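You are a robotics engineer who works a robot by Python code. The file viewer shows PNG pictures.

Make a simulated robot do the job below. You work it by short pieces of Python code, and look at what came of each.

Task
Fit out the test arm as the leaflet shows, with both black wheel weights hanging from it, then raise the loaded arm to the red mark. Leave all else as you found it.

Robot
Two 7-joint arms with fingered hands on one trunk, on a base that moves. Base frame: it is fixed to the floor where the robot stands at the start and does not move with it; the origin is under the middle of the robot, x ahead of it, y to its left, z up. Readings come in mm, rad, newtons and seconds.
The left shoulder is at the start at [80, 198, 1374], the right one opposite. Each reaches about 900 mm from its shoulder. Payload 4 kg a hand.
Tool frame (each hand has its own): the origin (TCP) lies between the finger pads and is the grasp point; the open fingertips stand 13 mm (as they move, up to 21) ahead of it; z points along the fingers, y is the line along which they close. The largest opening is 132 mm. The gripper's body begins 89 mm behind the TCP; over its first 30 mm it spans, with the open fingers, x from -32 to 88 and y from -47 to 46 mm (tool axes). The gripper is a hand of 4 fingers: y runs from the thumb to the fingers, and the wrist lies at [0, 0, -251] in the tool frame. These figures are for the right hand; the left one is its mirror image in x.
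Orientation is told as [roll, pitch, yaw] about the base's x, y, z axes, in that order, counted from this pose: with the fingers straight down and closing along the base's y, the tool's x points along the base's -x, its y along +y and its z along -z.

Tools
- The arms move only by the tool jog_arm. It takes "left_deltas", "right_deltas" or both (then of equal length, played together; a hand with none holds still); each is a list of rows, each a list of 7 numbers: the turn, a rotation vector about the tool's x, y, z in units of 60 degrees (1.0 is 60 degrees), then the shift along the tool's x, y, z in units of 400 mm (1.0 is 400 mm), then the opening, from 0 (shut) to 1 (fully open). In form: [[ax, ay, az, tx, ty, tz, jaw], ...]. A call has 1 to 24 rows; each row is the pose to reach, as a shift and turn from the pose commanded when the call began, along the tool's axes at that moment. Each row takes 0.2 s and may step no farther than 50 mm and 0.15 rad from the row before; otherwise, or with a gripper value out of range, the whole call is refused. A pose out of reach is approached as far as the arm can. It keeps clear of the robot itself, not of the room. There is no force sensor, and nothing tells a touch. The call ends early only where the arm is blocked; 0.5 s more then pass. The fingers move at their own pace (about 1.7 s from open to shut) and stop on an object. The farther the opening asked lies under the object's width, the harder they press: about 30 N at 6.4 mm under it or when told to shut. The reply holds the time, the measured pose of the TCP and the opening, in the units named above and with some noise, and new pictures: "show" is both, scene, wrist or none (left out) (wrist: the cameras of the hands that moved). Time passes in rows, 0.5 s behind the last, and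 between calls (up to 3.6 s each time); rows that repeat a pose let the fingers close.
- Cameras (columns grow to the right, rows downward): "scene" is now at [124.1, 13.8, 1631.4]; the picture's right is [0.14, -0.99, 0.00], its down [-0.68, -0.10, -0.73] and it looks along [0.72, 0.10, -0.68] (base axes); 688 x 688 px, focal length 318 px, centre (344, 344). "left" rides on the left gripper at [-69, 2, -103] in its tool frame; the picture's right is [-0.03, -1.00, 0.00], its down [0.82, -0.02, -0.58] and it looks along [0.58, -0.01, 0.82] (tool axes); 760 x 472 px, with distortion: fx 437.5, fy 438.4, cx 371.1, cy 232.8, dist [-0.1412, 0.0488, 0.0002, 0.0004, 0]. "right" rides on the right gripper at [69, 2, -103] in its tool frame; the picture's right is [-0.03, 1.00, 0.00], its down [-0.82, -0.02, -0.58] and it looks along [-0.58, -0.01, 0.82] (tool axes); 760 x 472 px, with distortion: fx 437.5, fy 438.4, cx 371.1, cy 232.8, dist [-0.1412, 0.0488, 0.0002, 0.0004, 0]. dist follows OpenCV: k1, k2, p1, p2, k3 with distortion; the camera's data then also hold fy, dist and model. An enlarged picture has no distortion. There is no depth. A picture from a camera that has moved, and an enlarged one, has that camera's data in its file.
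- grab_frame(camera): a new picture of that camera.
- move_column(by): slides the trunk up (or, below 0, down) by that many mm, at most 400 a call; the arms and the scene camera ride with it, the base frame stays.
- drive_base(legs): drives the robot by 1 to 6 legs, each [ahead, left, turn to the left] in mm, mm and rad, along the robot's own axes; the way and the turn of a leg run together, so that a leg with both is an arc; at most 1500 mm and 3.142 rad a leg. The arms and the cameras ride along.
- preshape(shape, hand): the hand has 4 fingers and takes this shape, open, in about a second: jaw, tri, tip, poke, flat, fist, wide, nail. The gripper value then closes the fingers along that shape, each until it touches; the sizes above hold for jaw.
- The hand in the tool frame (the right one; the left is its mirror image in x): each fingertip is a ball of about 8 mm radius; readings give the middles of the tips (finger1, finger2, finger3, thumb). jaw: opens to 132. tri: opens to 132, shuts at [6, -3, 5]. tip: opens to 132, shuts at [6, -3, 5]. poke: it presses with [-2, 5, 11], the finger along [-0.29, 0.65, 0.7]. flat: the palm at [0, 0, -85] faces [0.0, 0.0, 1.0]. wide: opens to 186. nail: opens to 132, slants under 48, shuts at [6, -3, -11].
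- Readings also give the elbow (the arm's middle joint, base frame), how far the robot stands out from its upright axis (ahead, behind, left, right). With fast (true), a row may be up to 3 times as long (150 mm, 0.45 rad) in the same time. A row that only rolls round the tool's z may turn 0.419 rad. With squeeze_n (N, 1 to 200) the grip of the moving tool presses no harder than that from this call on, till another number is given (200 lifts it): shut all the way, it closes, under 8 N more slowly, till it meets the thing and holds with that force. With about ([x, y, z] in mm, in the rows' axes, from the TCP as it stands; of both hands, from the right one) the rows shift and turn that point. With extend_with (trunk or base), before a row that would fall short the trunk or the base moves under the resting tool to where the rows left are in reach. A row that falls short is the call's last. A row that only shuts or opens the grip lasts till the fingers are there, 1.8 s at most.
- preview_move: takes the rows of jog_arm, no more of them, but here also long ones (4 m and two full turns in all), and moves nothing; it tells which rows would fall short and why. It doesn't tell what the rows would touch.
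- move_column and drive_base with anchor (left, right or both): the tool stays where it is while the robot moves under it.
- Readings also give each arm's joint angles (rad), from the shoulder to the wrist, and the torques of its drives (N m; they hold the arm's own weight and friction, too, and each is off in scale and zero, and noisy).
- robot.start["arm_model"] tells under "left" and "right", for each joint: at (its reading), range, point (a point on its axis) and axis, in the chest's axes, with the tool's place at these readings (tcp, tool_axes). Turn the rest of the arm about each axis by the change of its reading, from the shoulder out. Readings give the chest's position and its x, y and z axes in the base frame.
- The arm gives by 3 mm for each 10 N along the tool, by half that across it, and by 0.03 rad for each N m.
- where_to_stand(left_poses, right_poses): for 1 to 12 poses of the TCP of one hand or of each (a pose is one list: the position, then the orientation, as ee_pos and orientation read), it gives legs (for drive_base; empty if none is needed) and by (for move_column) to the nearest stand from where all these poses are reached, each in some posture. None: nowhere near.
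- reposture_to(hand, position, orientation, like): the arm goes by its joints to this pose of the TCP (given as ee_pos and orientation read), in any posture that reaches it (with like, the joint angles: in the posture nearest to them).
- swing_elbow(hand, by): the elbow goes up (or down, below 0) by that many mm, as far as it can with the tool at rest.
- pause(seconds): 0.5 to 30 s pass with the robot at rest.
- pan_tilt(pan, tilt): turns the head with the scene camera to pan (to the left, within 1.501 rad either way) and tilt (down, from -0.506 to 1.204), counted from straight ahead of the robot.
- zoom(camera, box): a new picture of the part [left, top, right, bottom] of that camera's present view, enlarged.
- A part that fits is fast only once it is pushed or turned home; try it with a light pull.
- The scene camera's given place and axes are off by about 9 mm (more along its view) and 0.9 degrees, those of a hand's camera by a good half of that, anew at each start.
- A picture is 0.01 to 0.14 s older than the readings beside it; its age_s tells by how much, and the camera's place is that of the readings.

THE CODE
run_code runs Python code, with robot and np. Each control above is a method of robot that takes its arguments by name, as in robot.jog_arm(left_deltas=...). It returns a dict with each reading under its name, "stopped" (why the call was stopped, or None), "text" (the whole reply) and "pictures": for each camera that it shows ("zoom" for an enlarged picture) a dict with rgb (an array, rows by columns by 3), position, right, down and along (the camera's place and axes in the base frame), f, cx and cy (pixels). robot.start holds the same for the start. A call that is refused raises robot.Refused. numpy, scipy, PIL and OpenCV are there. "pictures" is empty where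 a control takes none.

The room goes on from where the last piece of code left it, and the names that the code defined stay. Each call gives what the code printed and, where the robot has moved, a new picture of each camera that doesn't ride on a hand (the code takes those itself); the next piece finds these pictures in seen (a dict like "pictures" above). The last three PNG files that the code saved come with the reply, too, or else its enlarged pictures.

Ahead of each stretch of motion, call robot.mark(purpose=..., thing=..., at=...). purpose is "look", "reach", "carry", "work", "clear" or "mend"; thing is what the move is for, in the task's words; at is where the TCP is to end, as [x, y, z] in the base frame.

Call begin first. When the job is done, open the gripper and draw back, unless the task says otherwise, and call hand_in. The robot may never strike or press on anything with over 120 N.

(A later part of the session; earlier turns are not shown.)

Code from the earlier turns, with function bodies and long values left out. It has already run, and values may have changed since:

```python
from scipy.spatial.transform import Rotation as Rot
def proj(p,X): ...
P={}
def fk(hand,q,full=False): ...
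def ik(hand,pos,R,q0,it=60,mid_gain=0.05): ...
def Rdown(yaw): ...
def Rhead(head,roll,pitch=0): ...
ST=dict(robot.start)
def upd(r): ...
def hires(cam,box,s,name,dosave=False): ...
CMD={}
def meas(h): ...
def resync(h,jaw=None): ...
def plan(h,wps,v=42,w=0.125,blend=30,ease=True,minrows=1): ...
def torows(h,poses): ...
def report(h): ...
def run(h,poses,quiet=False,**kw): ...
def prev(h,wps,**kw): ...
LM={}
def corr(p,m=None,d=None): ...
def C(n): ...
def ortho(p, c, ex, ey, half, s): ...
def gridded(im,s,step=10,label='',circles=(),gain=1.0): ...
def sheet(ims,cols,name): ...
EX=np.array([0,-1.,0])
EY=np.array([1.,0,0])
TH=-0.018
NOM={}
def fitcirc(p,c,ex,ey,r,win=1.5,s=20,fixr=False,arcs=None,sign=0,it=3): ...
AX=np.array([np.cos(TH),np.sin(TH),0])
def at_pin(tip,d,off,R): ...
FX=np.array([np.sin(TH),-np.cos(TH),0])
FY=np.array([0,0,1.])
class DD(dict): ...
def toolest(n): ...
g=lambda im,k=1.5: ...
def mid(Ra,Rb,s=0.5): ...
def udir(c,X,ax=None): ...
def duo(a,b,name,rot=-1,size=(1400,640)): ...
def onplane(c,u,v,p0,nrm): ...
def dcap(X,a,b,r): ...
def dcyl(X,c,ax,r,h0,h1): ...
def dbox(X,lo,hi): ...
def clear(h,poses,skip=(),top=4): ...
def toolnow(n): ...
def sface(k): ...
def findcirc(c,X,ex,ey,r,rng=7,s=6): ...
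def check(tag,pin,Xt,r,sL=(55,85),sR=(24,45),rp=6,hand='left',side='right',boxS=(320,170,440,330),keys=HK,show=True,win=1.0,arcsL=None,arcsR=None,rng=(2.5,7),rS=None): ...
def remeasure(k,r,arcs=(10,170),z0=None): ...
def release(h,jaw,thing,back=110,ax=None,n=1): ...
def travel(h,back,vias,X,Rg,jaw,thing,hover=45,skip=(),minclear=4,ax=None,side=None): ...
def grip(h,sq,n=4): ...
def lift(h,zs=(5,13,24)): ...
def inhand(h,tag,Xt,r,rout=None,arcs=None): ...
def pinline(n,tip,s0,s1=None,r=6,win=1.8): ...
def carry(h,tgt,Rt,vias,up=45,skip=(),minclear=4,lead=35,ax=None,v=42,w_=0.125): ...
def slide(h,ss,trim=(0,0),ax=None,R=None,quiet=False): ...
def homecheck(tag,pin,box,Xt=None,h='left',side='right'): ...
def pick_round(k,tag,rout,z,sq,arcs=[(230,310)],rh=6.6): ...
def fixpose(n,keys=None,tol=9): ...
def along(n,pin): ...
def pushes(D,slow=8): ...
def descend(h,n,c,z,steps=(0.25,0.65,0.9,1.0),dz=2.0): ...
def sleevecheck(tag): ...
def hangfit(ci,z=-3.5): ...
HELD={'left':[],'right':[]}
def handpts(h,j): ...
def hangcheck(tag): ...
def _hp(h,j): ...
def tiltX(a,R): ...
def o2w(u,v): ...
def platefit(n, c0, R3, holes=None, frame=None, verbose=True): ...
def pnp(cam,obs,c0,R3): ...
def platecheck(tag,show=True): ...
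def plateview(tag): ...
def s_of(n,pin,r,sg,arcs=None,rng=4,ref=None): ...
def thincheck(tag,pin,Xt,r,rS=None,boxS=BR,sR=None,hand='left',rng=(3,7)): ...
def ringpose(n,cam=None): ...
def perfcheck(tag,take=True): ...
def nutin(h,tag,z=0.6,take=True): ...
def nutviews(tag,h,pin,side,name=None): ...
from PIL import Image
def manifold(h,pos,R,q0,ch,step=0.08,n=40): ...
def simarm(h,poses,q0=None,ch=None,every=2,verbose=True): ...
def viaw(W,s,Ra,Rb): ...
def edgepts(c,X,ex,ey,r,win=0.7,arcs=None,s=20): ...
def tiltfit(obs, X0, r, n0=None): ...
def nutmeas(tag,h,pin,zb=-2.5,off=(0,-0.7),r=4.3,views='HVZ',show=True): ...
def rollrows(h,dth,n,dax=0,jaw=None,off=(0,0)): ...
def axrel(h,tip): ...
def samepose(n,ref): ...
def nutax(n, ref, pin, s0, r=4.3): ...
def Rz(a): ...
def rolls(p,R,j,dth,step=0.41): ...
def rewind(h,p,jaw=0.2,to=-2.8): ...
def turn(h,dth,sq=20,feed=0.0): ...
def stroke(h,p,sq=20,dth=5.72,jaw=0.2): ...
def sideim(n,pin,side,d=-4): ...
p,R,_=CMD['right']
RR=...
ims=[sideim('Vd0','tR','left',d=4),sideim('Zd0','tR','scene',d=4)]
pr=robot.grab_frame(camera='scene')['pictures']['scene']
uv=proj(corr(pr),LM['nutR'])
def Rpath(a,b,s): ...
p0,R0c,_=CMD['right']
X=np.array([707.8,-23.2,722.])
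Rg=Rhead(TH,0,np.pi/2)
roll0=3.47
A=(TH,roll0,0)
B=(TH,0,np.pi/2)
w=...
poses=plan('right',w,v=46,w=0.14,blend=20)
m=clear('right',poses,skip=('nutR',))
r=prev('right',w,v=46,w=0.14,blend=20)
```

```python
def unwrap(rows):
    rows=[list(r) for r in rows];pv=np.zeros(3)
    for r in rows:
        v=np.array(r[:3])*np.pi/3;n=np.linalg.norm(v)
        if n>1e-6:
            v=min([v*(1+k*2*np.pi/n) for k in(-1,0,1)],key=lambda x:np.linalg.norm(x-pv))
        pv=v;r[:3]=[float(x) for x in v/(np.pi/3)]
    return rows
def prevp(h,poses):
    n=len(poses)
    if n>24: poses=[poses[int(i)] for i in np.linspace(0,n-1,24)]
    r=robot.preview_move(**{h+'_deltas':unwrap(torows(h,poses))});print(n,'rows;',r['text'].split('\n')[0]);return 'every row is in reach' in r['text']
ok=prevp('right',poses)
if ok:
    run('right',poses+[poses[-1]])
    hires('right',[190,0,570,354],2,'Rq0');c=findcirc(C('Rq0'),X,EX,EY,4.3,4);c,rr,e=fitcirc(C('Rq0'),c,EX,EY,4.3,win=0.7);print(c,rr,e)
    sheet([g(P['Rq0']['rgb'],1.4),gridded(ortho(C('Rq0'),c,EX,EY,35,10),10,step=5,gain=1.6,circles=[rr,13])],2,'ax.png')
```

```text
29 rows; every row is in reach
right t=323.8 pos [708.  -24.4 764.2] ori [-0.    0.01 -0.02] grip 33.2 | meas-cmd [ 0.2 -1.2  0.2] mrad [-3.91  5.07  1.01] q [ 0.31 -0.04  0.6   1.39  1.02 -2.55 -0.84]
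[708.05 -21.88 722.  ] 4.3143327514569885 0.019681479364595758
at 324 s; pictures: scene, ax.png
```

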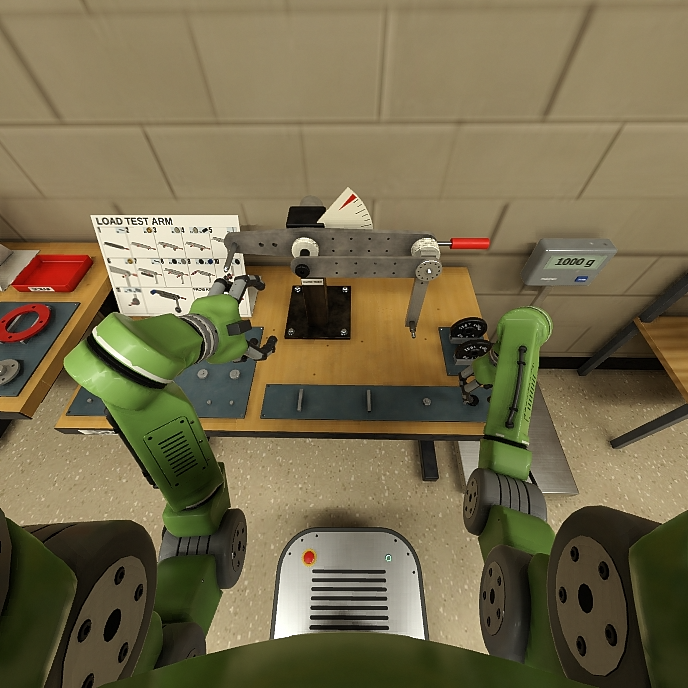

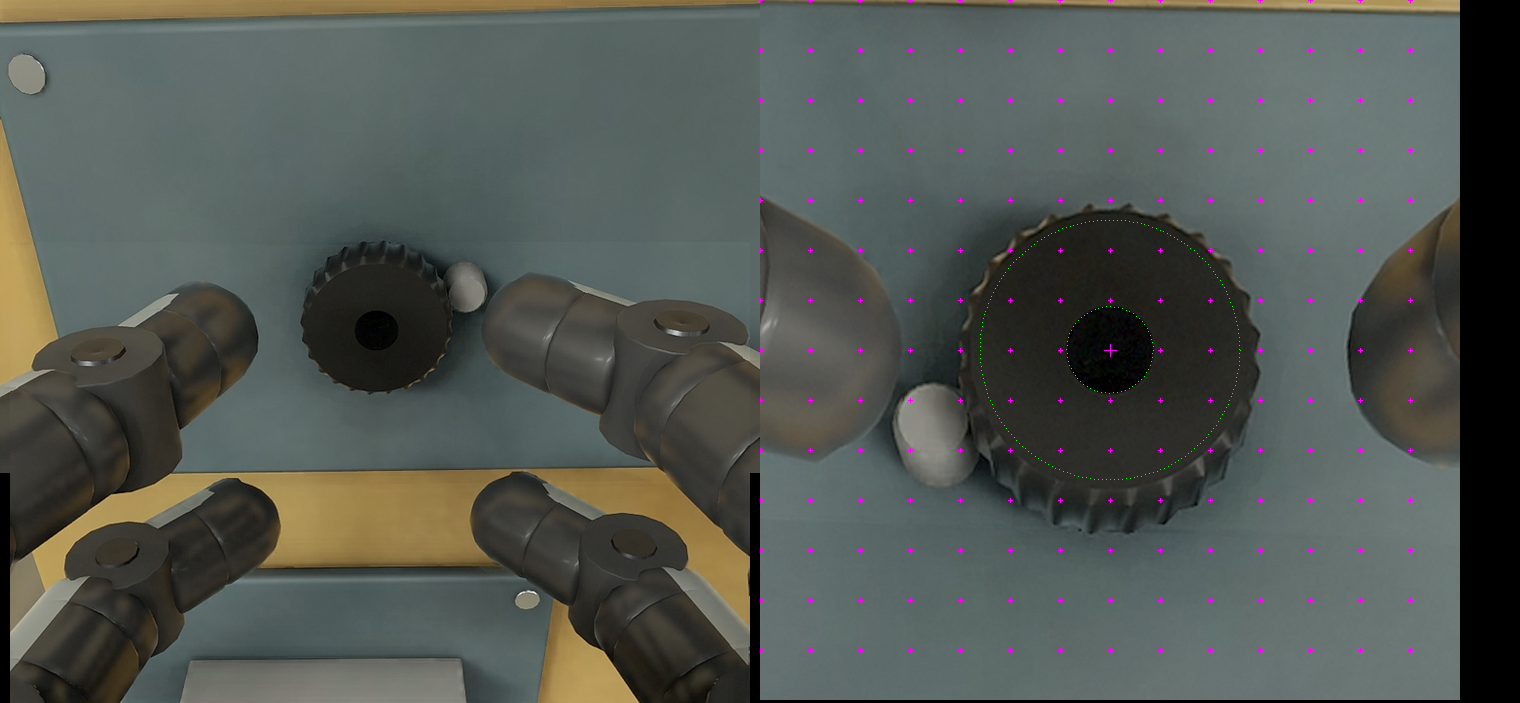

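```python
descend('right','Rq0',c+[0,0.3,0],722,dz=-0.3);grip('right',20,n=4)
print(ST['right_grip_width'])
robot.mark(purpose='carry',thing='knurled nut for the right pin',at=[float(x) for x in at_pin(LM['tR'],2,[0,-0.7,12.5],RR)])
lift('right');c2=nutin('right','q1',z=-2.0)
hires('right',[190,0,570,354],2,'Rq1');Image.fromarray(g(P['Rq1']['rgb'],1.5)).save('ax.png')
```

```text
right t=325.0 pos [708.3 -21.  723.3] ori [-0.    0.   -0.02] grip 33.2 | meas-cmd [0.28 1.11 1.  ] mrad [-3.94  3.07 -0.99] q [ 0.3  -0.01  0.47  1.39  0.87 -2.35 -0.98]
right t=327.1 pos [708.1 -21.  723.3] ori [-0.    0.   -0.02] grip 3.6 | meas-cmd [0.08 1.11 1.  ] mrad [-3.94  3.07 -0.99] q [ 0.3  -0.01  0.47  1.39  0.87 -2.35 -0.98]
[[18.3, 4.0, 3.1], [-17.8, 4.3, 2.6], [-18.3, -7.5, 2.7], [18.5, -7.4, 3.6]]
3.6
nut hole in tool [ 2.61 -1.09 -2.  ] r 4.21 e 0.02
at 328 s; pictures: scene, ax.png
```

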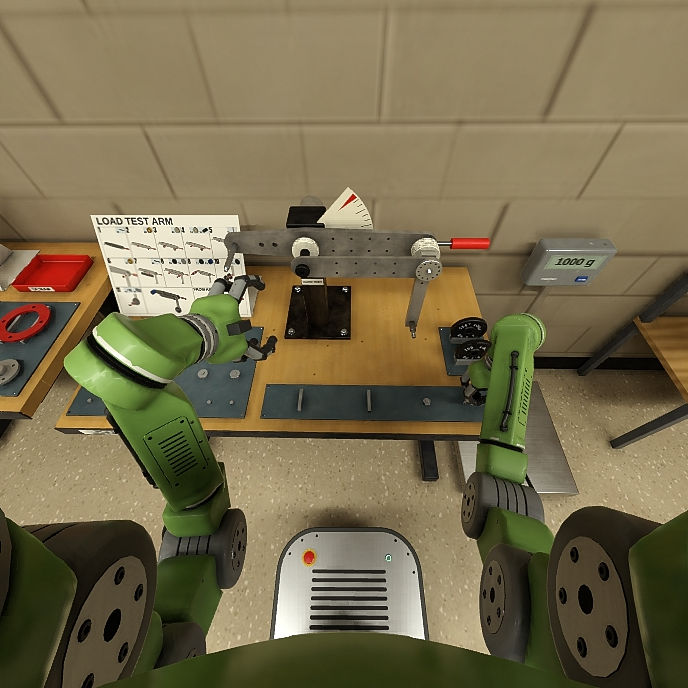

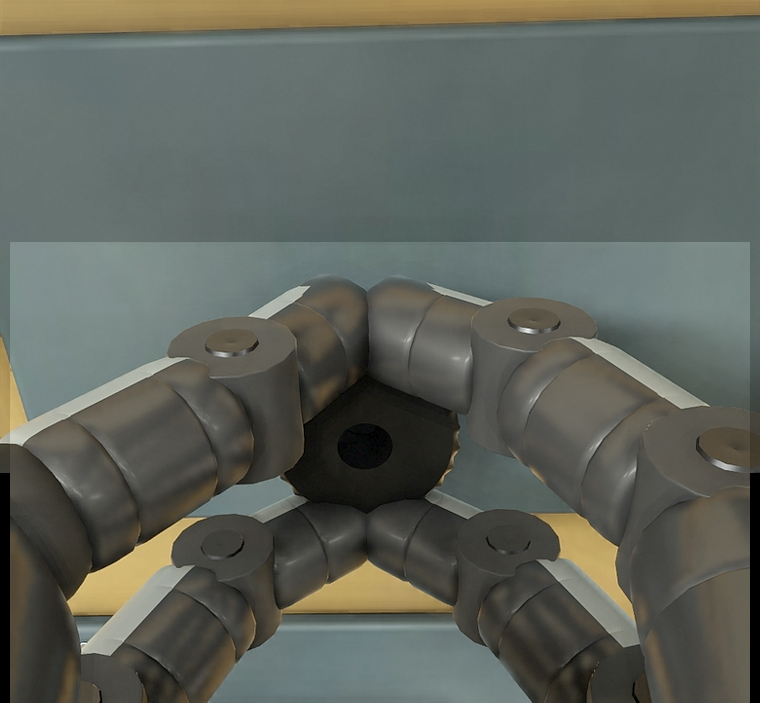

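```python
HELD['right']=[([0,0,8],14)]
offR=np.array([0.0,-1.1,16.8]);tgt=at_pin(LM['tR'],-9,offR,RR)+[0,-0.6,0]
A=(TH,0,np.pi/2);B=(TH,-np.pi/2,0);p0=CMD['right'][0]
w=[(p0+[0,0,25],None),(np.array([738,45,865.]),Rpath(A,B,0.38)),(np.array([778,110,985.]),Rpath(A,B,0.8)),(tgt-22*AX,RR),(tgt,RR)]
poses=plan('right',w,v=44,w=0.135,blend=25);simarm('right',poses,every=4);m=clear('right',poses,skip=('nutR',))
if m>2 and prevp('right',poses):
    run('right',poses+[poses[-1]])
    nutviews('q2','right','tR','left');print(axrel('right',LM['tR']))
```

```text
0 [709. -21. 768.] [ 0.3  -0.06  0.64  1.37  1.   -2.53 -0.86] e 0.0 m 0.34 rear [  68. -195. -167.] elb [422.  67. 938.]
4 [728.  22. 833.] [ 0.2  -0.27  0.65  1.8   0.82 -2.22 -1.35] e 0.0 m 0.65 rear [  33. -189. -162.] elb [365.  90. 922.]
8 [749.  63. 899.] [ 0.08 -0.38  0.54  2.1   0.56 -1.78 -1.85] e 0.0 m 0.47 rear [  15. -193. -156.] elb [315. 100. 911.]
12 [773. 101. 969.] [-0.05 -0.44  0.43  2.24  0.24 -1.26 -2.31] e 0.0 m 0.33 rear [   7. -202. -152.] elb [280.  98. 907.]
16 [ 796.  132. 1027.] [-0.16 -0.42  0.34  2.2  -0.16 -0.69 -2.66] e 0.0 m 0.34 rear [  10. -209. -153.] elb [269.  92. 903.]
17 [ 815.  133. 1029.] [-0.15 -0.38  0.36  2.13 -0.15 -0.66 -2.7 ] e 0.0 m 0.30 rear [  17. -207. -156.] elb [287.  95. 902.]
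clearance: ['pinR 4 (held, row 17)', 'perfR 11 (held, row 17)', 'cover 18 (held, row 17)', 'hanger 38 (held, row 17)']
18 rows; every row is in reach
right t=332.4 pos [ 816.6  135.3 1030.4] ori [-1.57  0.    1.55] grip 0.0 | meas-cmd [1.61 2.19 1.21] mrad [-3.93  3.87 -1.8 ] q [-0.15 -0.27  0.18  2.24 -0.13 -0.7  -2.7 ]
[-24.22   1.62   0.11]
at 332 s; pictures: scene, cq2.png
```

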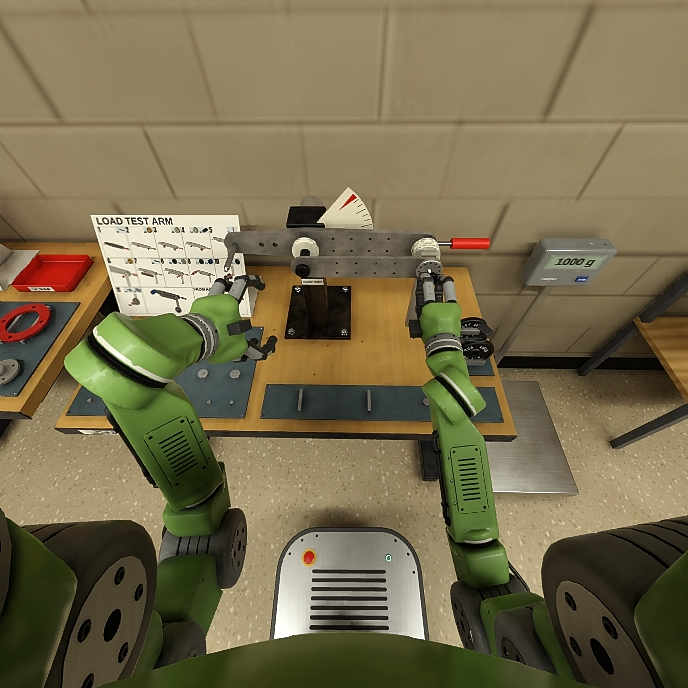

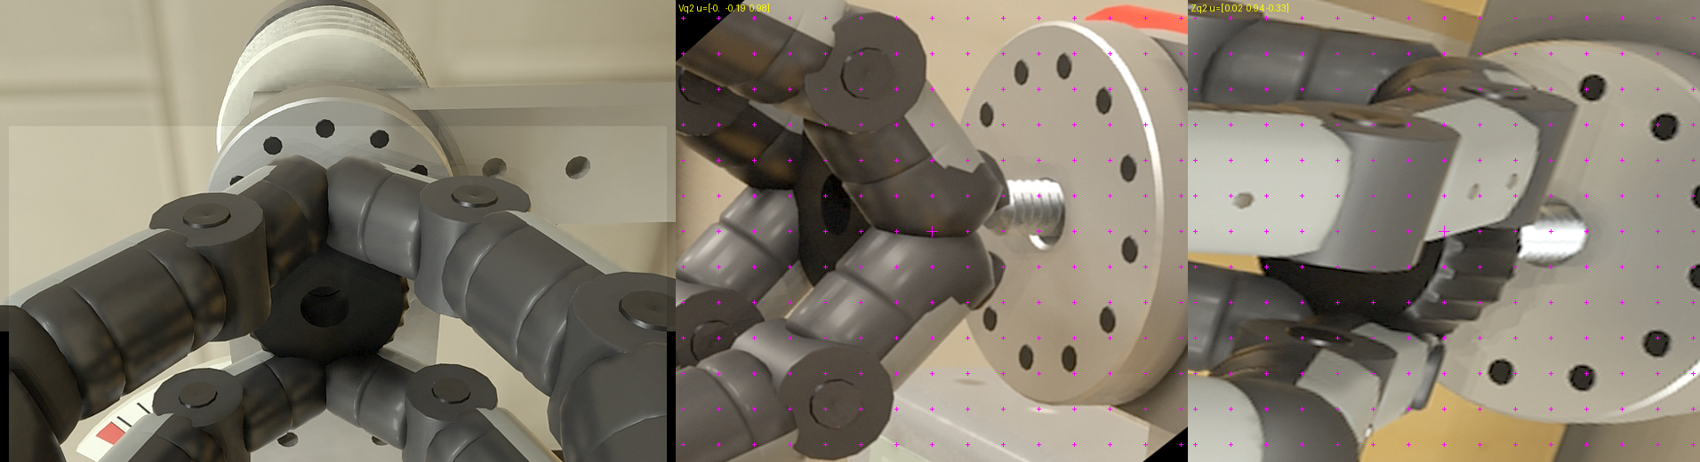

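```python
ims=[]
for n in('Vq2','Zq2'):
    c=C(n);X=LM['tR']-6*AX;u=udir(c,X);ims.append(gridded(ortho(c,X,AX,u,(24,19),16),16,step=2,gain=2.0,label=n))
sheet(ims,2,'ax.png')
nutmeas('q2','right','tR',zb=1.8,off=(0,-1.1),views='HV')
nutin('right','q2',z=1.8)
```

```text
Hq2 r 4.33 e 0.02 hole-LM along u -0.19 u [-0.   -0.02  1.  ]
Vq2 r 4.29 e 0.08 hole-LM along u 3.77 u [-0.   -0.19  0.98]
tri rel [-22.33   0.88   1.89] [2.09 2.09] in tool [ 0.74 -1.79  1.88]
tilt (left,up) mrad [ 7.44 34.5 ] +- [2.26 4.43] r 4.34
nut hole in tool [ 0.19 -1.09  1.8 ] r 4.34 e 0.02
at 332 s; pictures: ax.png, mq2.png
```

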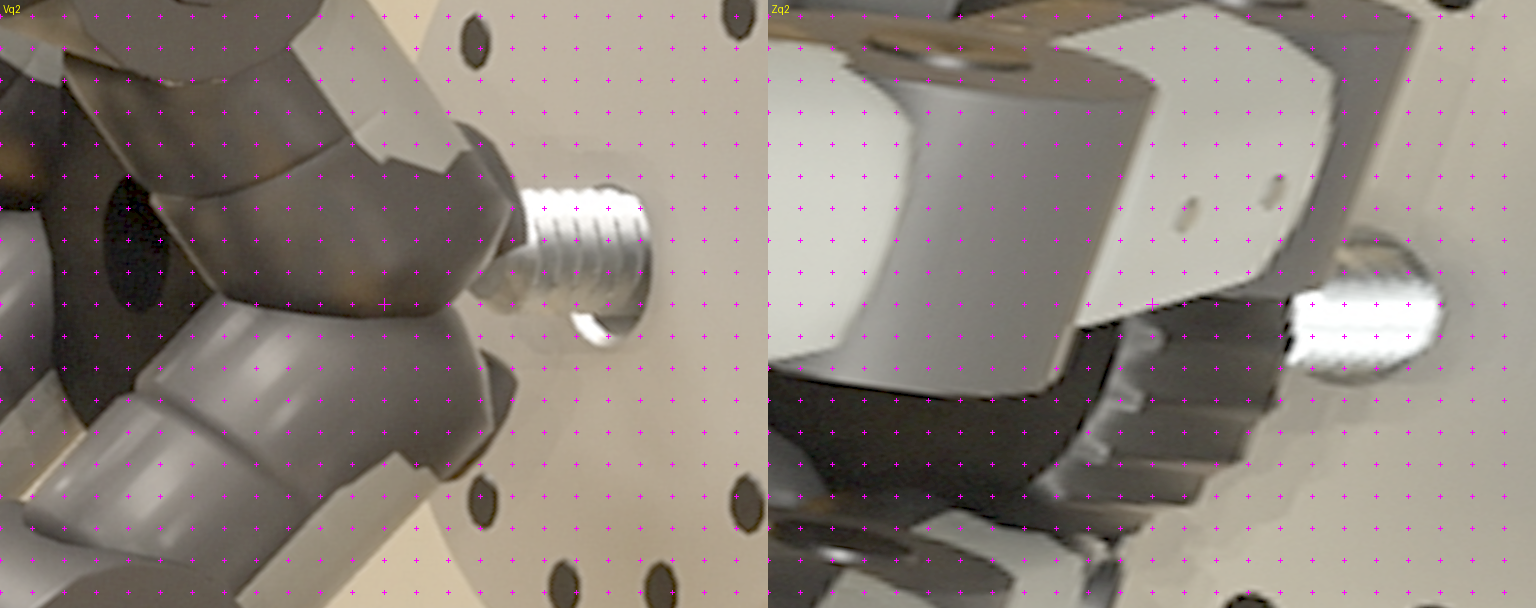

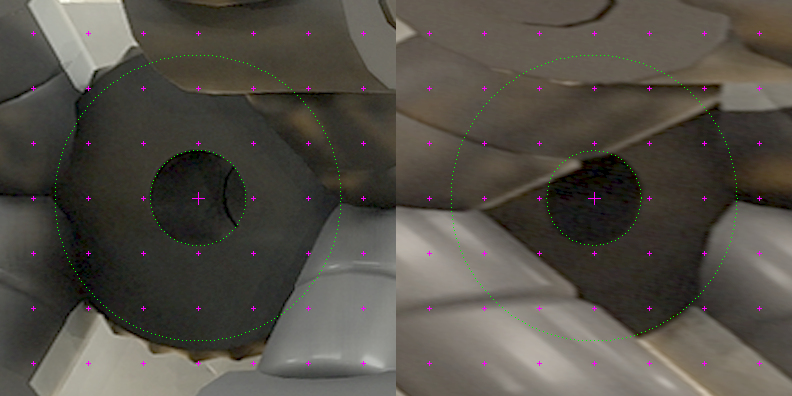

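```python
slide('right',[2,6,10,13,14.5],trim=(-0.2,-0.9));a0=axrel('right',LM['tR']);print(a0,ST['right_joint torques'])
ims=[sideim('Vq3','tR','left')]
if a0[0]+16.8>0.8:
    robot.mark(purpose='work',thing='knurled nut on the right pin',at=[float(x) for x in meas('right')[0]])
    p,R,_=CMD['right'];run('right',rolls(p,R,0.0,5.6));print(axrel('right',LM['tR']),ST['right_joint torques'])
    ims.append(sideim('Vq4','tR','left'))
sheet(ims,2,'ax.png')
```

```text
right t=333.6 pos [ 827.8  133.4 1028.6] ori [-1.57  0.    1.55] grip 0.0 | meas-cmd [-1.68  0.75  0.31] mrad [-2.93  3.85 -1.8 ] q [-0.14 -0.24  0.18  2.2  -0.11 -0.69 -2.72]
[-12.98  -0.08  -1.69] [-1.69, 8.87, 10.2, 6.98, -0.33, 0.75, 0.16]
right t=336.9 pos [ 828.3  132.7 1028.3] ori [-1.57  0.69  1.55] grip 0.0 | meas-cmd [-1.18  0.05  0.01] mrad [-3.83 -0.86 -0.03] q [-0.14 -0.27  0.23  2.17 -0.11 -0.68  2.87]
[-12.47  -0.77  -1.99] [-4.33, 7.81, 9.77, 6.85, 0.38, 0.82, 0.12]
at 337 s; pictures: scene, ax.png
```

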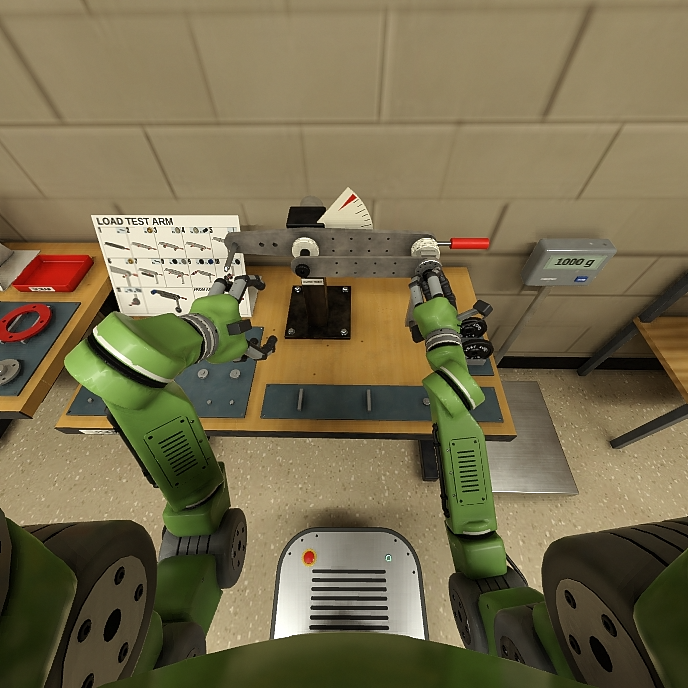

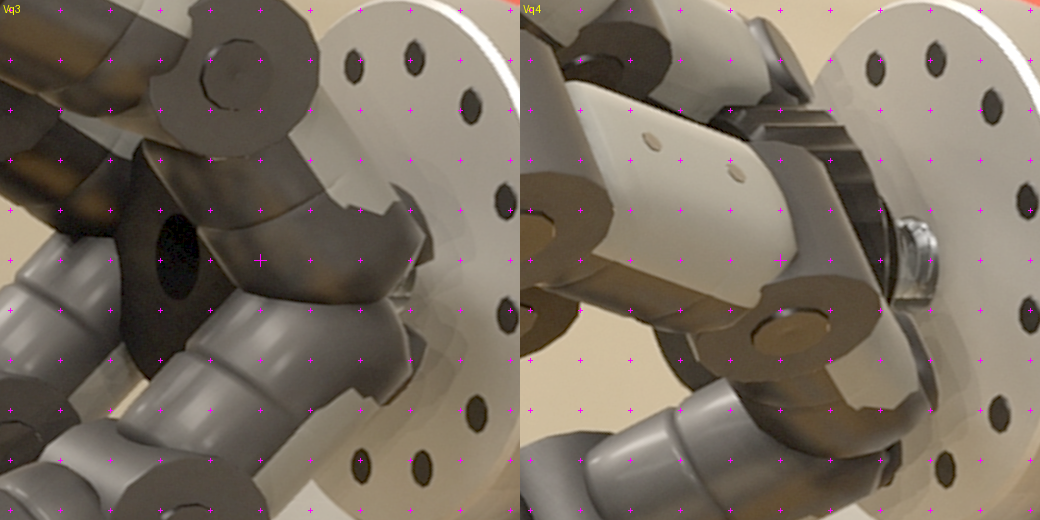

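```python
pR=CMD['right'][0].copy();print((pR-LM['tR'])@np.stack([AX,-FX,FY],1))
slide('right',[-3,-5.5,-5.5]);a=axrel('right',LM['tR']);print(a,ST['right_joint torques'])
if a[0]>-14.2:
    HELD['right']=[]
    pR=LM['tR']+np.array([-0.3,-1.3])@np.stack([-FX,FY]);ims=[]
    for k,d in enumerate((-12.0,-11.0,-10.0)):
        if not stroke('right',pR+d*AX,dth=5.7): break
        print(axrel('right',LM['tR']));ims.append(sideim('Vt%d'%k,'tR','left'))
        if abs(ST['right_joint torques'][6])>0.4: break
    sheet(ims,3,'ax.png')
```

```text
[-11.29  -0.8   -2.  ]
right t=337.7 pos [ 827.2  132.6 1027.7] ori [-1.57  0.69  1.55] grip 0.0 | meas-cmd [ 3.22 -0.15 -0.59] mrad [-3.83 -0.86 -0.03] q [-0.14 -0.27  0.23  2.18 -0.12 -0.68  2.88]
[-13.57  -0.89  -2.59] [-4.04, 5.66, 8.17, 7.26, 0.67, 0.72, 0.12]
right t=346.5 pos [ 833.4  131.8 1027.2] ori [-1.56  0.68  1.56] grip 6.0 | meas-cmd [ 4.62 -1.36 -1.79] mrad [1.27 5.25 0.92] q [-0.14 -0.35  0.39  2.08 -0.11 -0.67  2.87]
torques [-4.7, 4.95, 10.25, 10.01, 0.5, 1.47, 0.13]
[-7.35 -1.58 -3.09]
right t=354.6 pos [ 833.4  132.7 1028.4] ori [-1.57  0.68  1.55] grip 4.9 | meas-cmd [ 3.62 -0.44 -0.59] mrad [-0.76  2.96 -6.19] q [-0.14 -0.41  0.5   2.01 -0.14 -0.65  2.89]
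torques [-5.85, 5.86, 10.43, 9.23, 0.61, 1.43, 0.16]
[-7.37 -0.68 -1.89]
right t=362.6 pos [ 834.2  132.6 1028.4] ori [-1.57  0.68  1.55] grip 3.9 | meas-cmd [ 3.42 -0.53 -0.59] mrad [ 0.25  3.72 -1.82] q [-0.14 -0.46  0.59  1.96 -0.15 -0.63  2.89]
torques [-5.55, 5.19, 12.02, 10.38, 0.61, 1.43, 0.1]
[-6.57 -0.77 -1.89]
at 363 s; pictures: scene, ax.png
```

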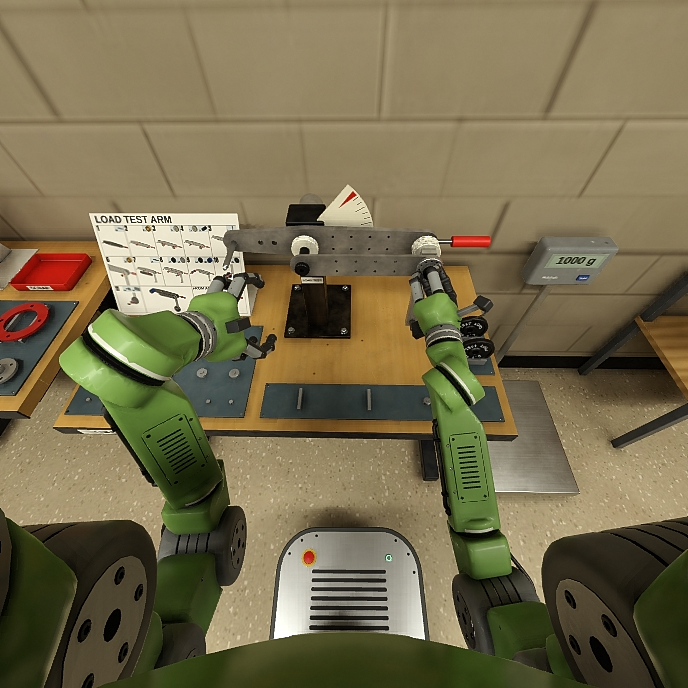

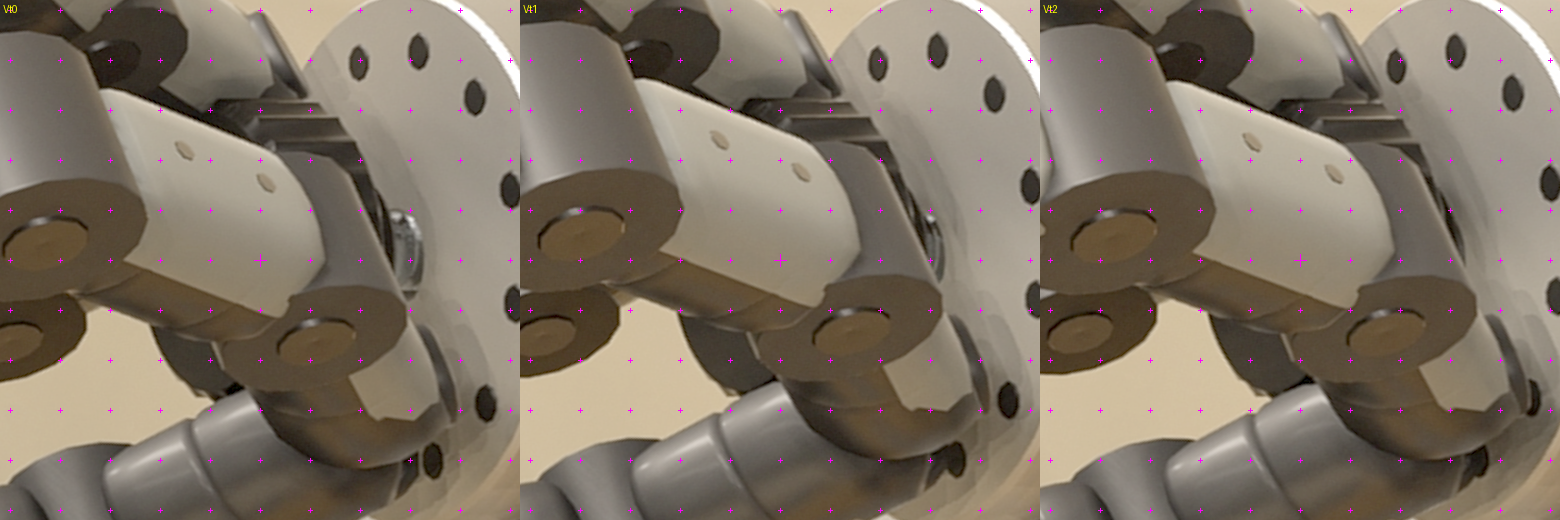

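```python
def stroke2(h,p,chunks,sq=20,dth=5.7,jaw=0.2,lim=0.9):
    p0,R,_=CMD[h]
    poses=[(p,R,0.0)] if np.linalg.norm(p-p0)>1.5 else []
    run(h,poses+[(p,R,jaw)]+rolls(p,R,jaw,-dth),quiet=True)
    for i,a in enumerate(chunks):
        p,R,_=CMD[h];run(h,([(p,R,0.0)]*2 if i==0 else [])+rolls(p,R,0.0,a),quiet=True,squeeze_n=sq)
        tq=ST[h+'_joint torques'][6];lag=Rot.from_matrix(CMD[h][1].T@meas(h)[1]).as_rotvec()[2]
        print('  turned %.1f torque %.2f lag %.3f q7 %.2f'%(a,tq,lag,ST[h+'_joint angles'][6]))
        if abs(tq)>lim or ST['stopped']: return True
    return False
ims=[]
for k,(d,chs_) in enumerate(((-8.5,(5.7,)),(-7.5,(2.3,1.7,1.7)))):
    done=stroke2('right',pR+d*AX,chs_);print(axrel('right',LM['tR']));ims.append(sideim('Vu%d'%k,'tR','left'))
    if done: break
sheet(ims,2,'ax.png')
```

```text
turned 5.7 torque 0.10 lag 0.004 q7 2.90
[-5.98  0.05 -2.99]
  turned 2.3 torque 0.18 lag 0.002 q7 -0.50
  turned 1.7 torque 0.18 lag 0.002 q7 1.19
  turned 1.7 torque 0.16 lag 0.003 q7 2.88
[-3.86 -1.02 -1.39]
at 380 s; pictures: scene, ax.png
```

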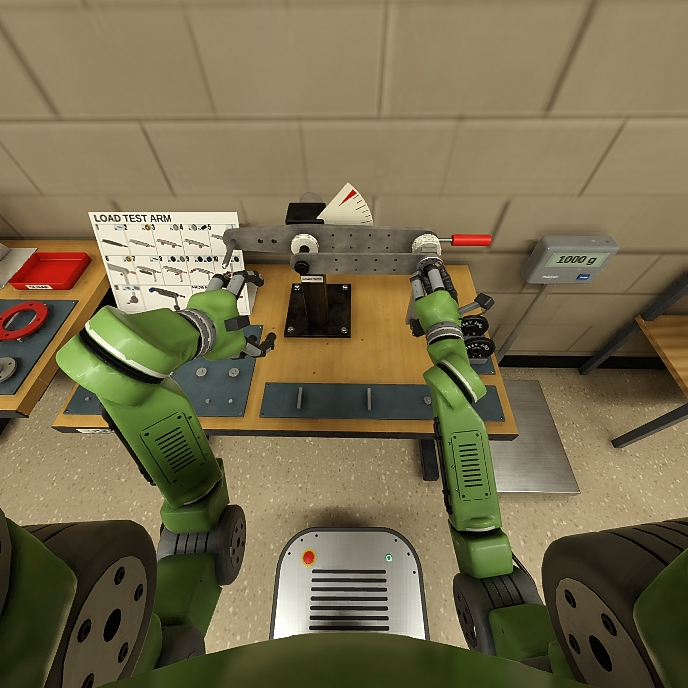

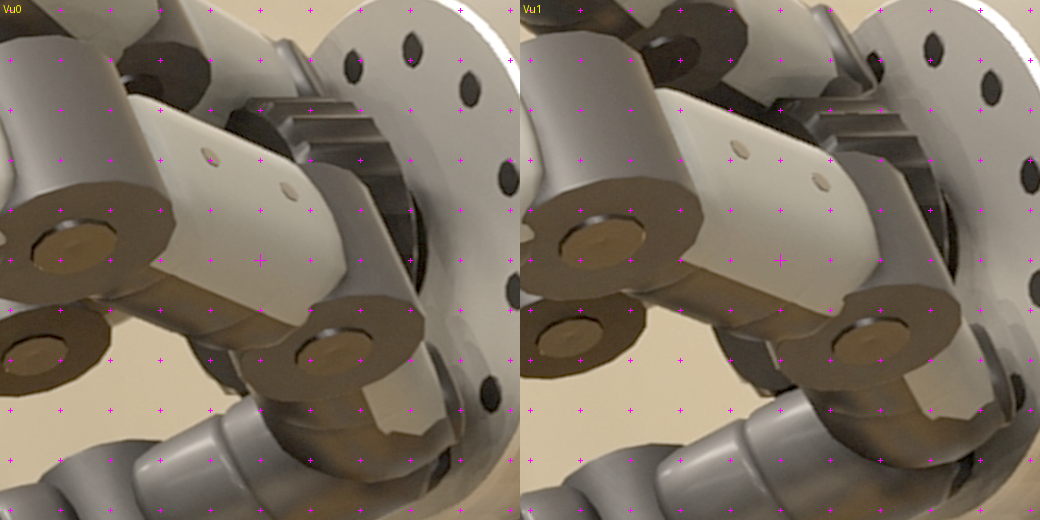

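```python
done=stroke2('right',pR-6.8*AX,(1.9,1.3,1.25,1.25));print(done,axrel('right',LM['tR']),ST['chest position'],ST['left_ee_pos']);ims.append(sideim('Vu2','tR','left'))
sheet(ims[1:],2,'ax.png')
```

```text
turned 1.9 torque 0.37 lag -0.008 q7 -0.90
  turned 1.3 torque 0.68 lag -0.020 q7 0.39
  turned 1.2 torque 0.24 lag -0.009 q7 1.63
  turned 1.2 torque 0.24 lag 0.001 q7 2.89
False [-9.31 -3.82 -1.29] [236.6, 297.9, 1216.0] [701.0, 455.8, 1066.4]
at 391 s; pictures: scene, ax.png
```

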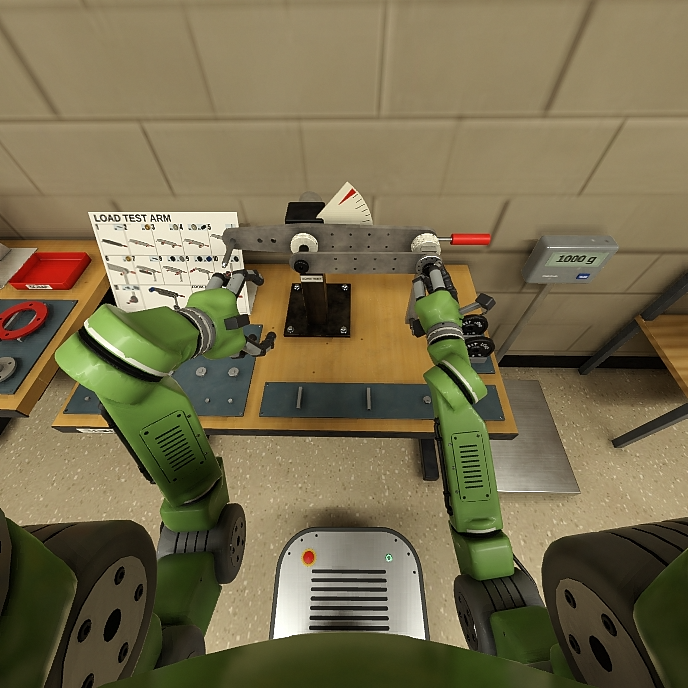

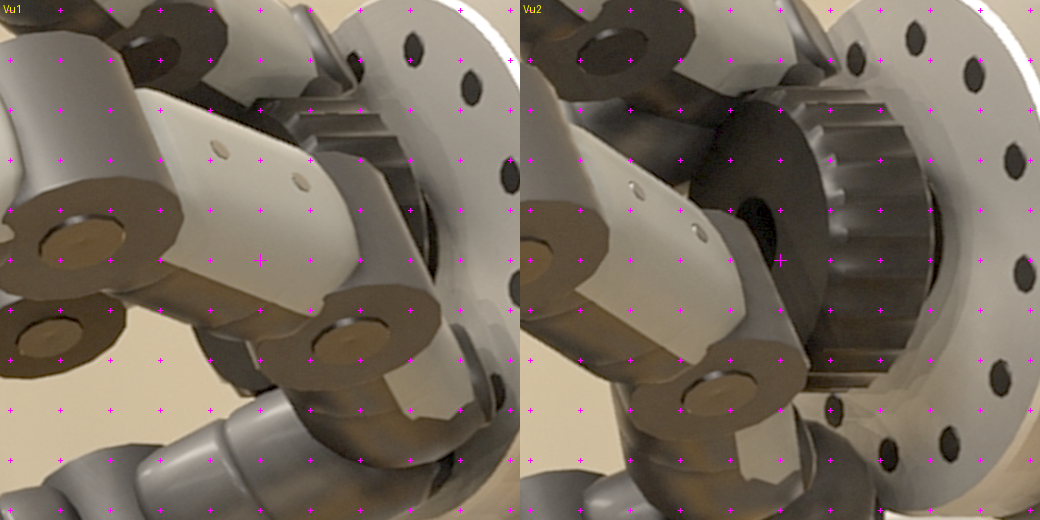

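```python
p,R,_=CMD['right'];p1=pR-7.5*AX;p2=pR-5.6*AX
poses=[(p1,R,0.0),(p1,R,0.2)]+rolls(p1,R,0.2,-1.2)
run('right',poses,quiet=True);R=CMD['right'][1]
run('right',[(p2,R,0.2),(p2,R,0.0),(p2,R,0.0)]+[(p2,R@Rz(a),0.0) for a in(0.15,0.3,0.42)],squeeze_n=24)
print(ST['right_joint torques'],axrel('right',LM['tR']),ST['right_fingertips'])
ims.append(sideim('Vu3','tR','left'));sheet(ims[2:],2,'ax.png')
```

```text
right t=395.1 pos [ 837.4  131.6 1028.5] ori [-1.53  1.47  1.59] grip 7.1 | meas-cmd [ 2.22 -1.45 -0.49] mrad [-2.81  4.43 -7.36] q [-0.14 -0.52  0.73  1.87 -0.16 -0.62  2.11]
[-7.82, 6.39, 11.28, 8.57, 1.5, 1.64, 0.09] [-3.35 -1.71 -1.79] [[17.5, 2.6, 3.1], [-18.0, 2.9, 3.1], [-17.2, -2.0, 3.1], [18.9, -7.6, 0.4]]
at 395 s; pictures: scene, ax.png
```

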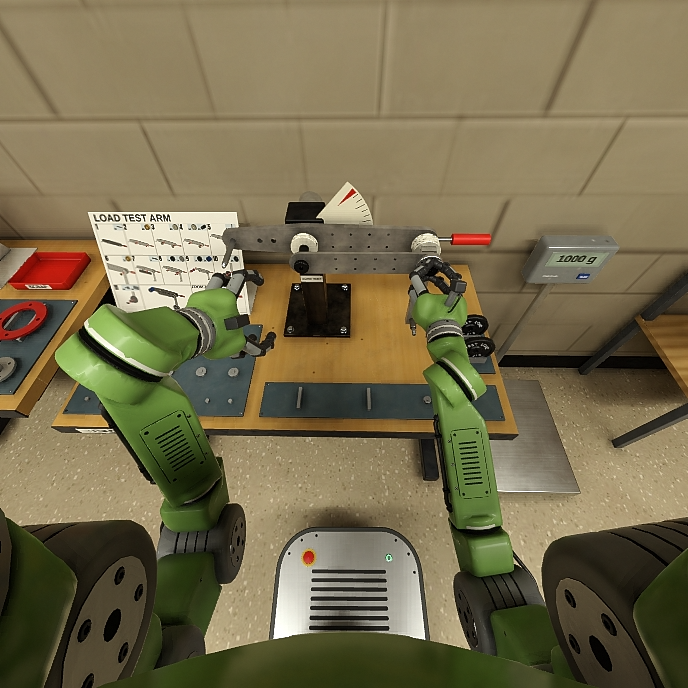

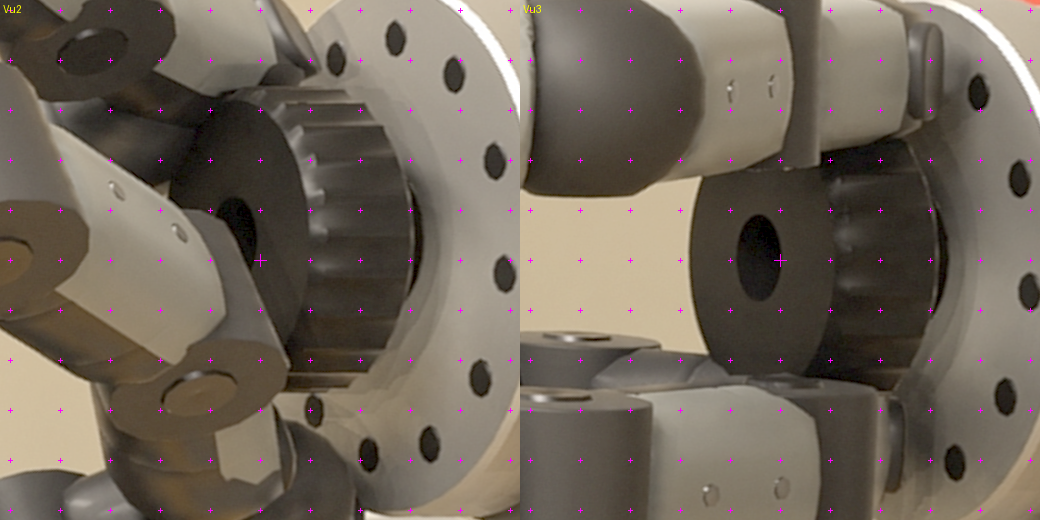

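```python
p,R,_=CMD['right'];run('right',[(p,R@Rz(a),0.0) for a in(0.3,0.6,0.78)])
print(ST['right_joint torques'],axrel('right',LM['tR']),ST['right_fingertips'])
ims.append(sideim('Vu4','tR','left'));hires('right',[190,0,570,354],2,'Hu4');sheet(ims[3:]+[g(P['Hu4']['rgb'],1.6)[150:670]],3,'ax.png')
```

```text
right t=396.3 pos [ 835.2  132.6 1028.1] ori [-1.55  0.73  1.58] grip 5.0 | meas-cmd [ 0.02 -0.45 -0.89] mrad [-47.78  15.9   18.69] q [-0.12 -0.52  0.72  1.89 -0.07 -0.63  2.77]
[-8.43, 5.25, 11.51, 8.03, 2.94, 2.2, 1.02] [-5.57 -0.75 -2.19] [[18.1, -5.7, 2.9], [-17.3, 12.2, 4.6], [-18.3, 8.4, 2.0], [19.6, -12.6, 3.2]]
at 396 s; pictures: scene
```

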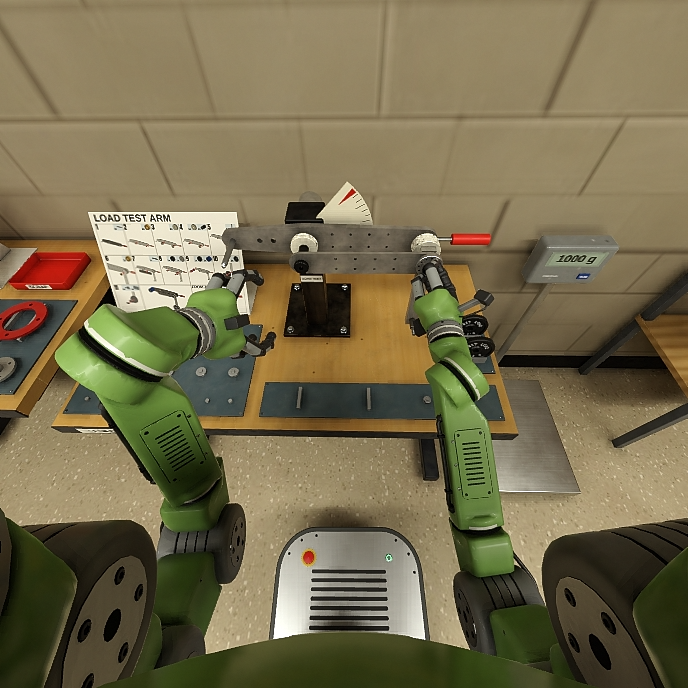

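```python
sheet(ims[3:]+[g(P['Hu4']['rgb'],1.6)[150:670,120:640]],3,'ax.png')
```

```text
at 396 s; pictures: ax.png
```

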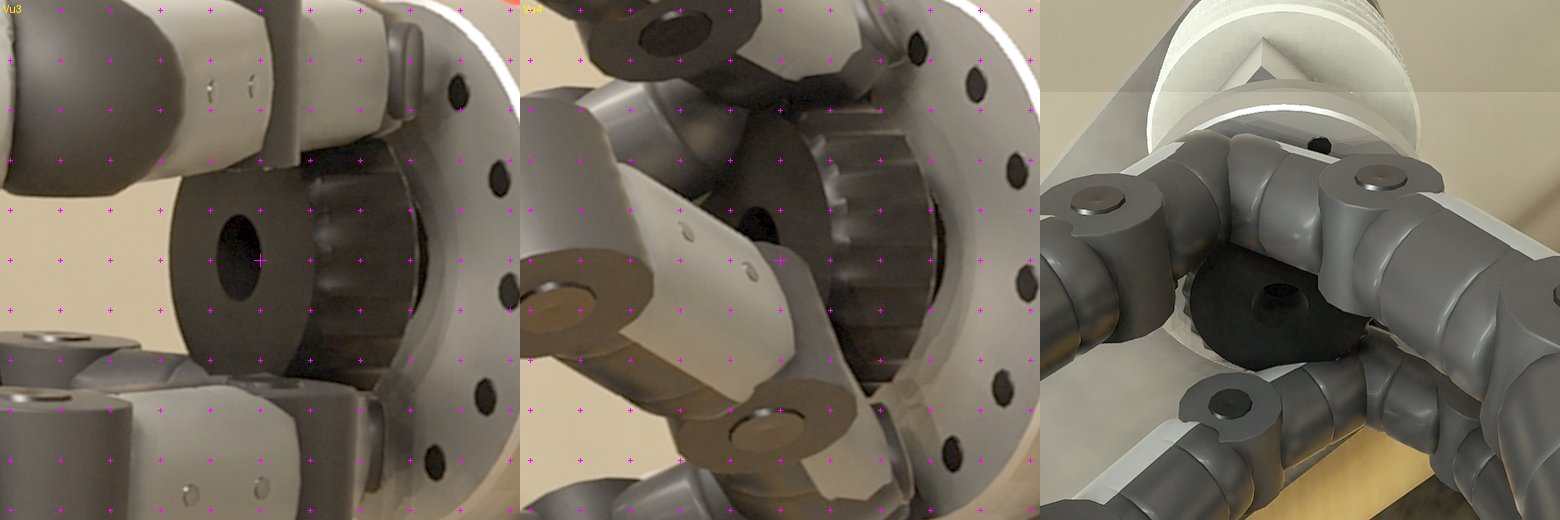

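```python
def camat(h,p,R):
    t,Rc=NOM[h];Rw=R@Rc;return dict(position=p+R@t,right=Rw[:,0],down=Rw[:,1],along=Rw[:,2],f=437.5,cx=371.1,cy=232.8)
def pj(c,X):
    d=np.array(X)-c['position'];return np.array([c['cx']+c['f']*(d@c['right'])/(d@c['along']),c['cy']+c['f']*(d@c['down'])/(d@c['along'])])
p0,Rc,_=CMD['right'];rollnow=Rot.from_matrix(Rhead(TH,0).T@Rc).as_rotvec()[2]%(2*np.pi);print('roll',rollnow)
ch=np.array(ST['chest position']);SL=np.array([274+3,640-2,ch[2]]);dS=SL-ch;print(dS)
for rel in([480,-330,1040],[500,-350,1040],[520,-330,1050],[480,-380,1040]):
  for head,pitch in((0.3,0.0),(0.5,0.2),(0.7,0.35),(0.9,0.45)):
    p=np.array([ch[0]+rel[0],ch[1]+rel[1],rel[2]]);R=Rhead(head,rollnow,pitch)
    path=[(p0-60*AX,Rc)]+[((p0-60*AX)*(1-s)+p*s,mid(Rc,R,s)) for s in np.linspace(0,1,8)[1:]]
    q,e=simarm('right',path,verbose=False);rear=fk('right',q,True)[2][2]
    c=camat('right',p+dS,R);print(rel,head,pitch,q,'e%.0f'%e,'rear',rear[:2].round(),'uv',pj(c,LM['tL']).round(),pj(c,LM['tL']+80*AX).round(),'cam',c['position'].round())
print('left arm from the new stand')
for nm,X,yaw in(('blue1',[921.3,862.1,735],0),('blue2',[906.7,703.2,735],0),('nut3',[883,988,722],0),('rect',[789,982,722],0),('wing',[900,768,722],0)):
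    q,e,m=ik('left',np.array(X)-SL,Rdown(yaw),[0,0,0.6,1.2,-0.8,2.2,-2.0],it=120);print(nm,q,'e %.1f m %.2f'%(e,m))
for d in(-70,0,65):
    q,e,m=ik('left',LM['tL']+d*AX-SL,Rhead(TH,0),[0.8,-0.3,0.6,1.8,-2.2,1.2,-0.7],it=120);print('pinL',d,q,'e %.1f m %.2f'%(e,m))
print(ST['left_joint angles'])
```

```text
roll 4.029203673205102
[ 39.2 341.4   0. ]
[480, -330, 1040] 0.3 0.0 [ 0.9  -0.5   0.67  1.95  1.81 -1.5   1.91] e0 rear [  28. -135.] uv [225. 284.] [260. 212.] cam [ 675.  225. 1082.]
[480, -330, 1040] 0.5 0.2 [ 0.93 -0.42  0.94  1.69  1.95 -1.93  2.17] e0 rear [  37. -143.] uv [213. 205.] [241. 125.] cam [ 702.  216. 1102.]
[480, -330, 1040] 0.7 0.35 [ 0.91 -0.31  1.13  1.4   2.13 -2.28  2.33] e0 rear [  46. -158.] uv [199. 125.] [226.  34.] cam [ 729.  213. 1115.]
[480, -330, 1040] 0.9 0.45 [ 0.87 -0.19  1.27  1.09  2.35 -2.6   2.46] e0 rear [  57. -174.] uv [193.  44.] [224. -65.] cam [ 754.  216. 1123.]
[500, -350, 1040] 0.3 0.0 [ 0.89 -0.41  0.68  1.85  1.8  -1.49  1.9 ] e0 rear [  35. -145.] uv [206. 313.] [244. 238.] cam [ 695.  205. 1082.]
[500, -350, 1040] 0.5 0.2 [ 0.92 -0.33  0.93  1.59  1.93 -1.91  2.14] e0 rear [  45. -155.] uv [197. 233.] [226. 153.] cam [ 722.  196. 1102.]
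[500, -350, 1040] 0.7 0.35 [ 0.9  -0.2   1.1   1.3   2.11 -2.25  2.29] e0 rear [  57. -172.] uv [184. 154.] [210.  64.] cam [ 749.  193. 1115.]
[500, -350, 1040] 0.9 0.45 [ 0.86 -0.06  1.22  0.99  2.31 -2.57  2.4 ] e0 rear [  71. -190.] uv [177.  74.] [206. -30.] cam [ 774.  196. 1123.]
[520, -330, 1050] 0.3 0.0 [ 0.8  -0.42  0.71  1.86  1.69 -1.39  1.92] e0 rear [  30. -149.] uv [216. 333.] [254. 251.] cam [ 715.  225. 1092.]
[520, -330, 1050] 0.5 0.2 [ 0.84 -0.33  0.95  1.6   1.84 -1.83  2.15] e0 rear [  41. -158.] uv [209. 254.] [239. 168.] cam [ 742.  216. 1112.]
[520, -330, 1050] 0.7 0.35 [ 0.83 -0.2   1.11  1.31  2.02 -2.18  2.29] e0 rear [  56. -174.] uv [198. 179.] [225.  85.] cam [ 769.  213. 1125.]
[520, -330, 1050] 0.9 0.45 [ 0.8  -0.05  1.21  1.01  2.22 -2.48  2.37] e0 rear [  72. -192.] uv [192. 104.] [222.  -3.] cam [ 794.  216. 1133.]
[480, -380, 1040] 0.3 0.0 [ 1.01 -0.38  0.69  1.81  1.91 -1.61  1.93] e0 rear [  45. -146.] uv [205. 304.] [239. 236.] cam [ 675.  175. 1082.]
[480, -380, 1040] 0.5 0.2 [ 1.02 -0.29  0.94  1.53  2.04 -2.01  2.17] e0 rear [  53. -158.] uv [194. 221.] [221. 148.] cam [ 702.  166. 1102.]
[480, -380, 1040] 0.7 0.35 [ 0.98 -0.16  1.11  1.23  2.22 -2.36  2.32] e0 rear [  63. -175.] uv [179. 138.] [204.  55.] cam [ 729.  163. 1115.]
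[480, -380, 1040] 0.9 0.45 [ 0.94 -0.04  1.25  0.9   2.44 -2.71  2.46] e0 rear [  74. -193.] uv [171.  53.] [199. -44.] cam [ 754.  166. 1123.]
left arm from the new stand
blue1 [ 0.39  0.68 -0.18  1.68 -2.86  2.86 -3.  ] e 770.9 m 0.00
blue2 [ 0.14  0.51 -0.14  1.85 -2.86  2.86 -3.  ] e 808.4 m 0.00
nut3 [ 0.62  0.77 -0.2   1.53 -2.86  2.86 -3.  ] e 754.7 m 0.00
rect [ 0.68  0.46 -0.2   2.04 -2.86  2.86 -3.  ] e 720.0 m 0.00
wing [ 0.25  0.52 -0.16  1.85 -2.86  2.86 -3.  ] e 790.0 m 0.00
pinL -70 [-0.81 -1.15  1.44  2.21 -2.86  0.56 -1.09] e 829.4 m 0.00
pinL 0 [-0.86 -1.15  1.66  1.42 -2.86  1.24 -0.7 ] e 924.6 m 0.00
pinL 65 [-0.66 -0.89  1.66  1.36 -2.86  1.8  -1.31] e 951.5 m 0.00
[0.058, -0.4, 1.014, 2.197, 2.435, 2.489, -0.757]
at 396 s; pictures: none, as the robot has not moved
```

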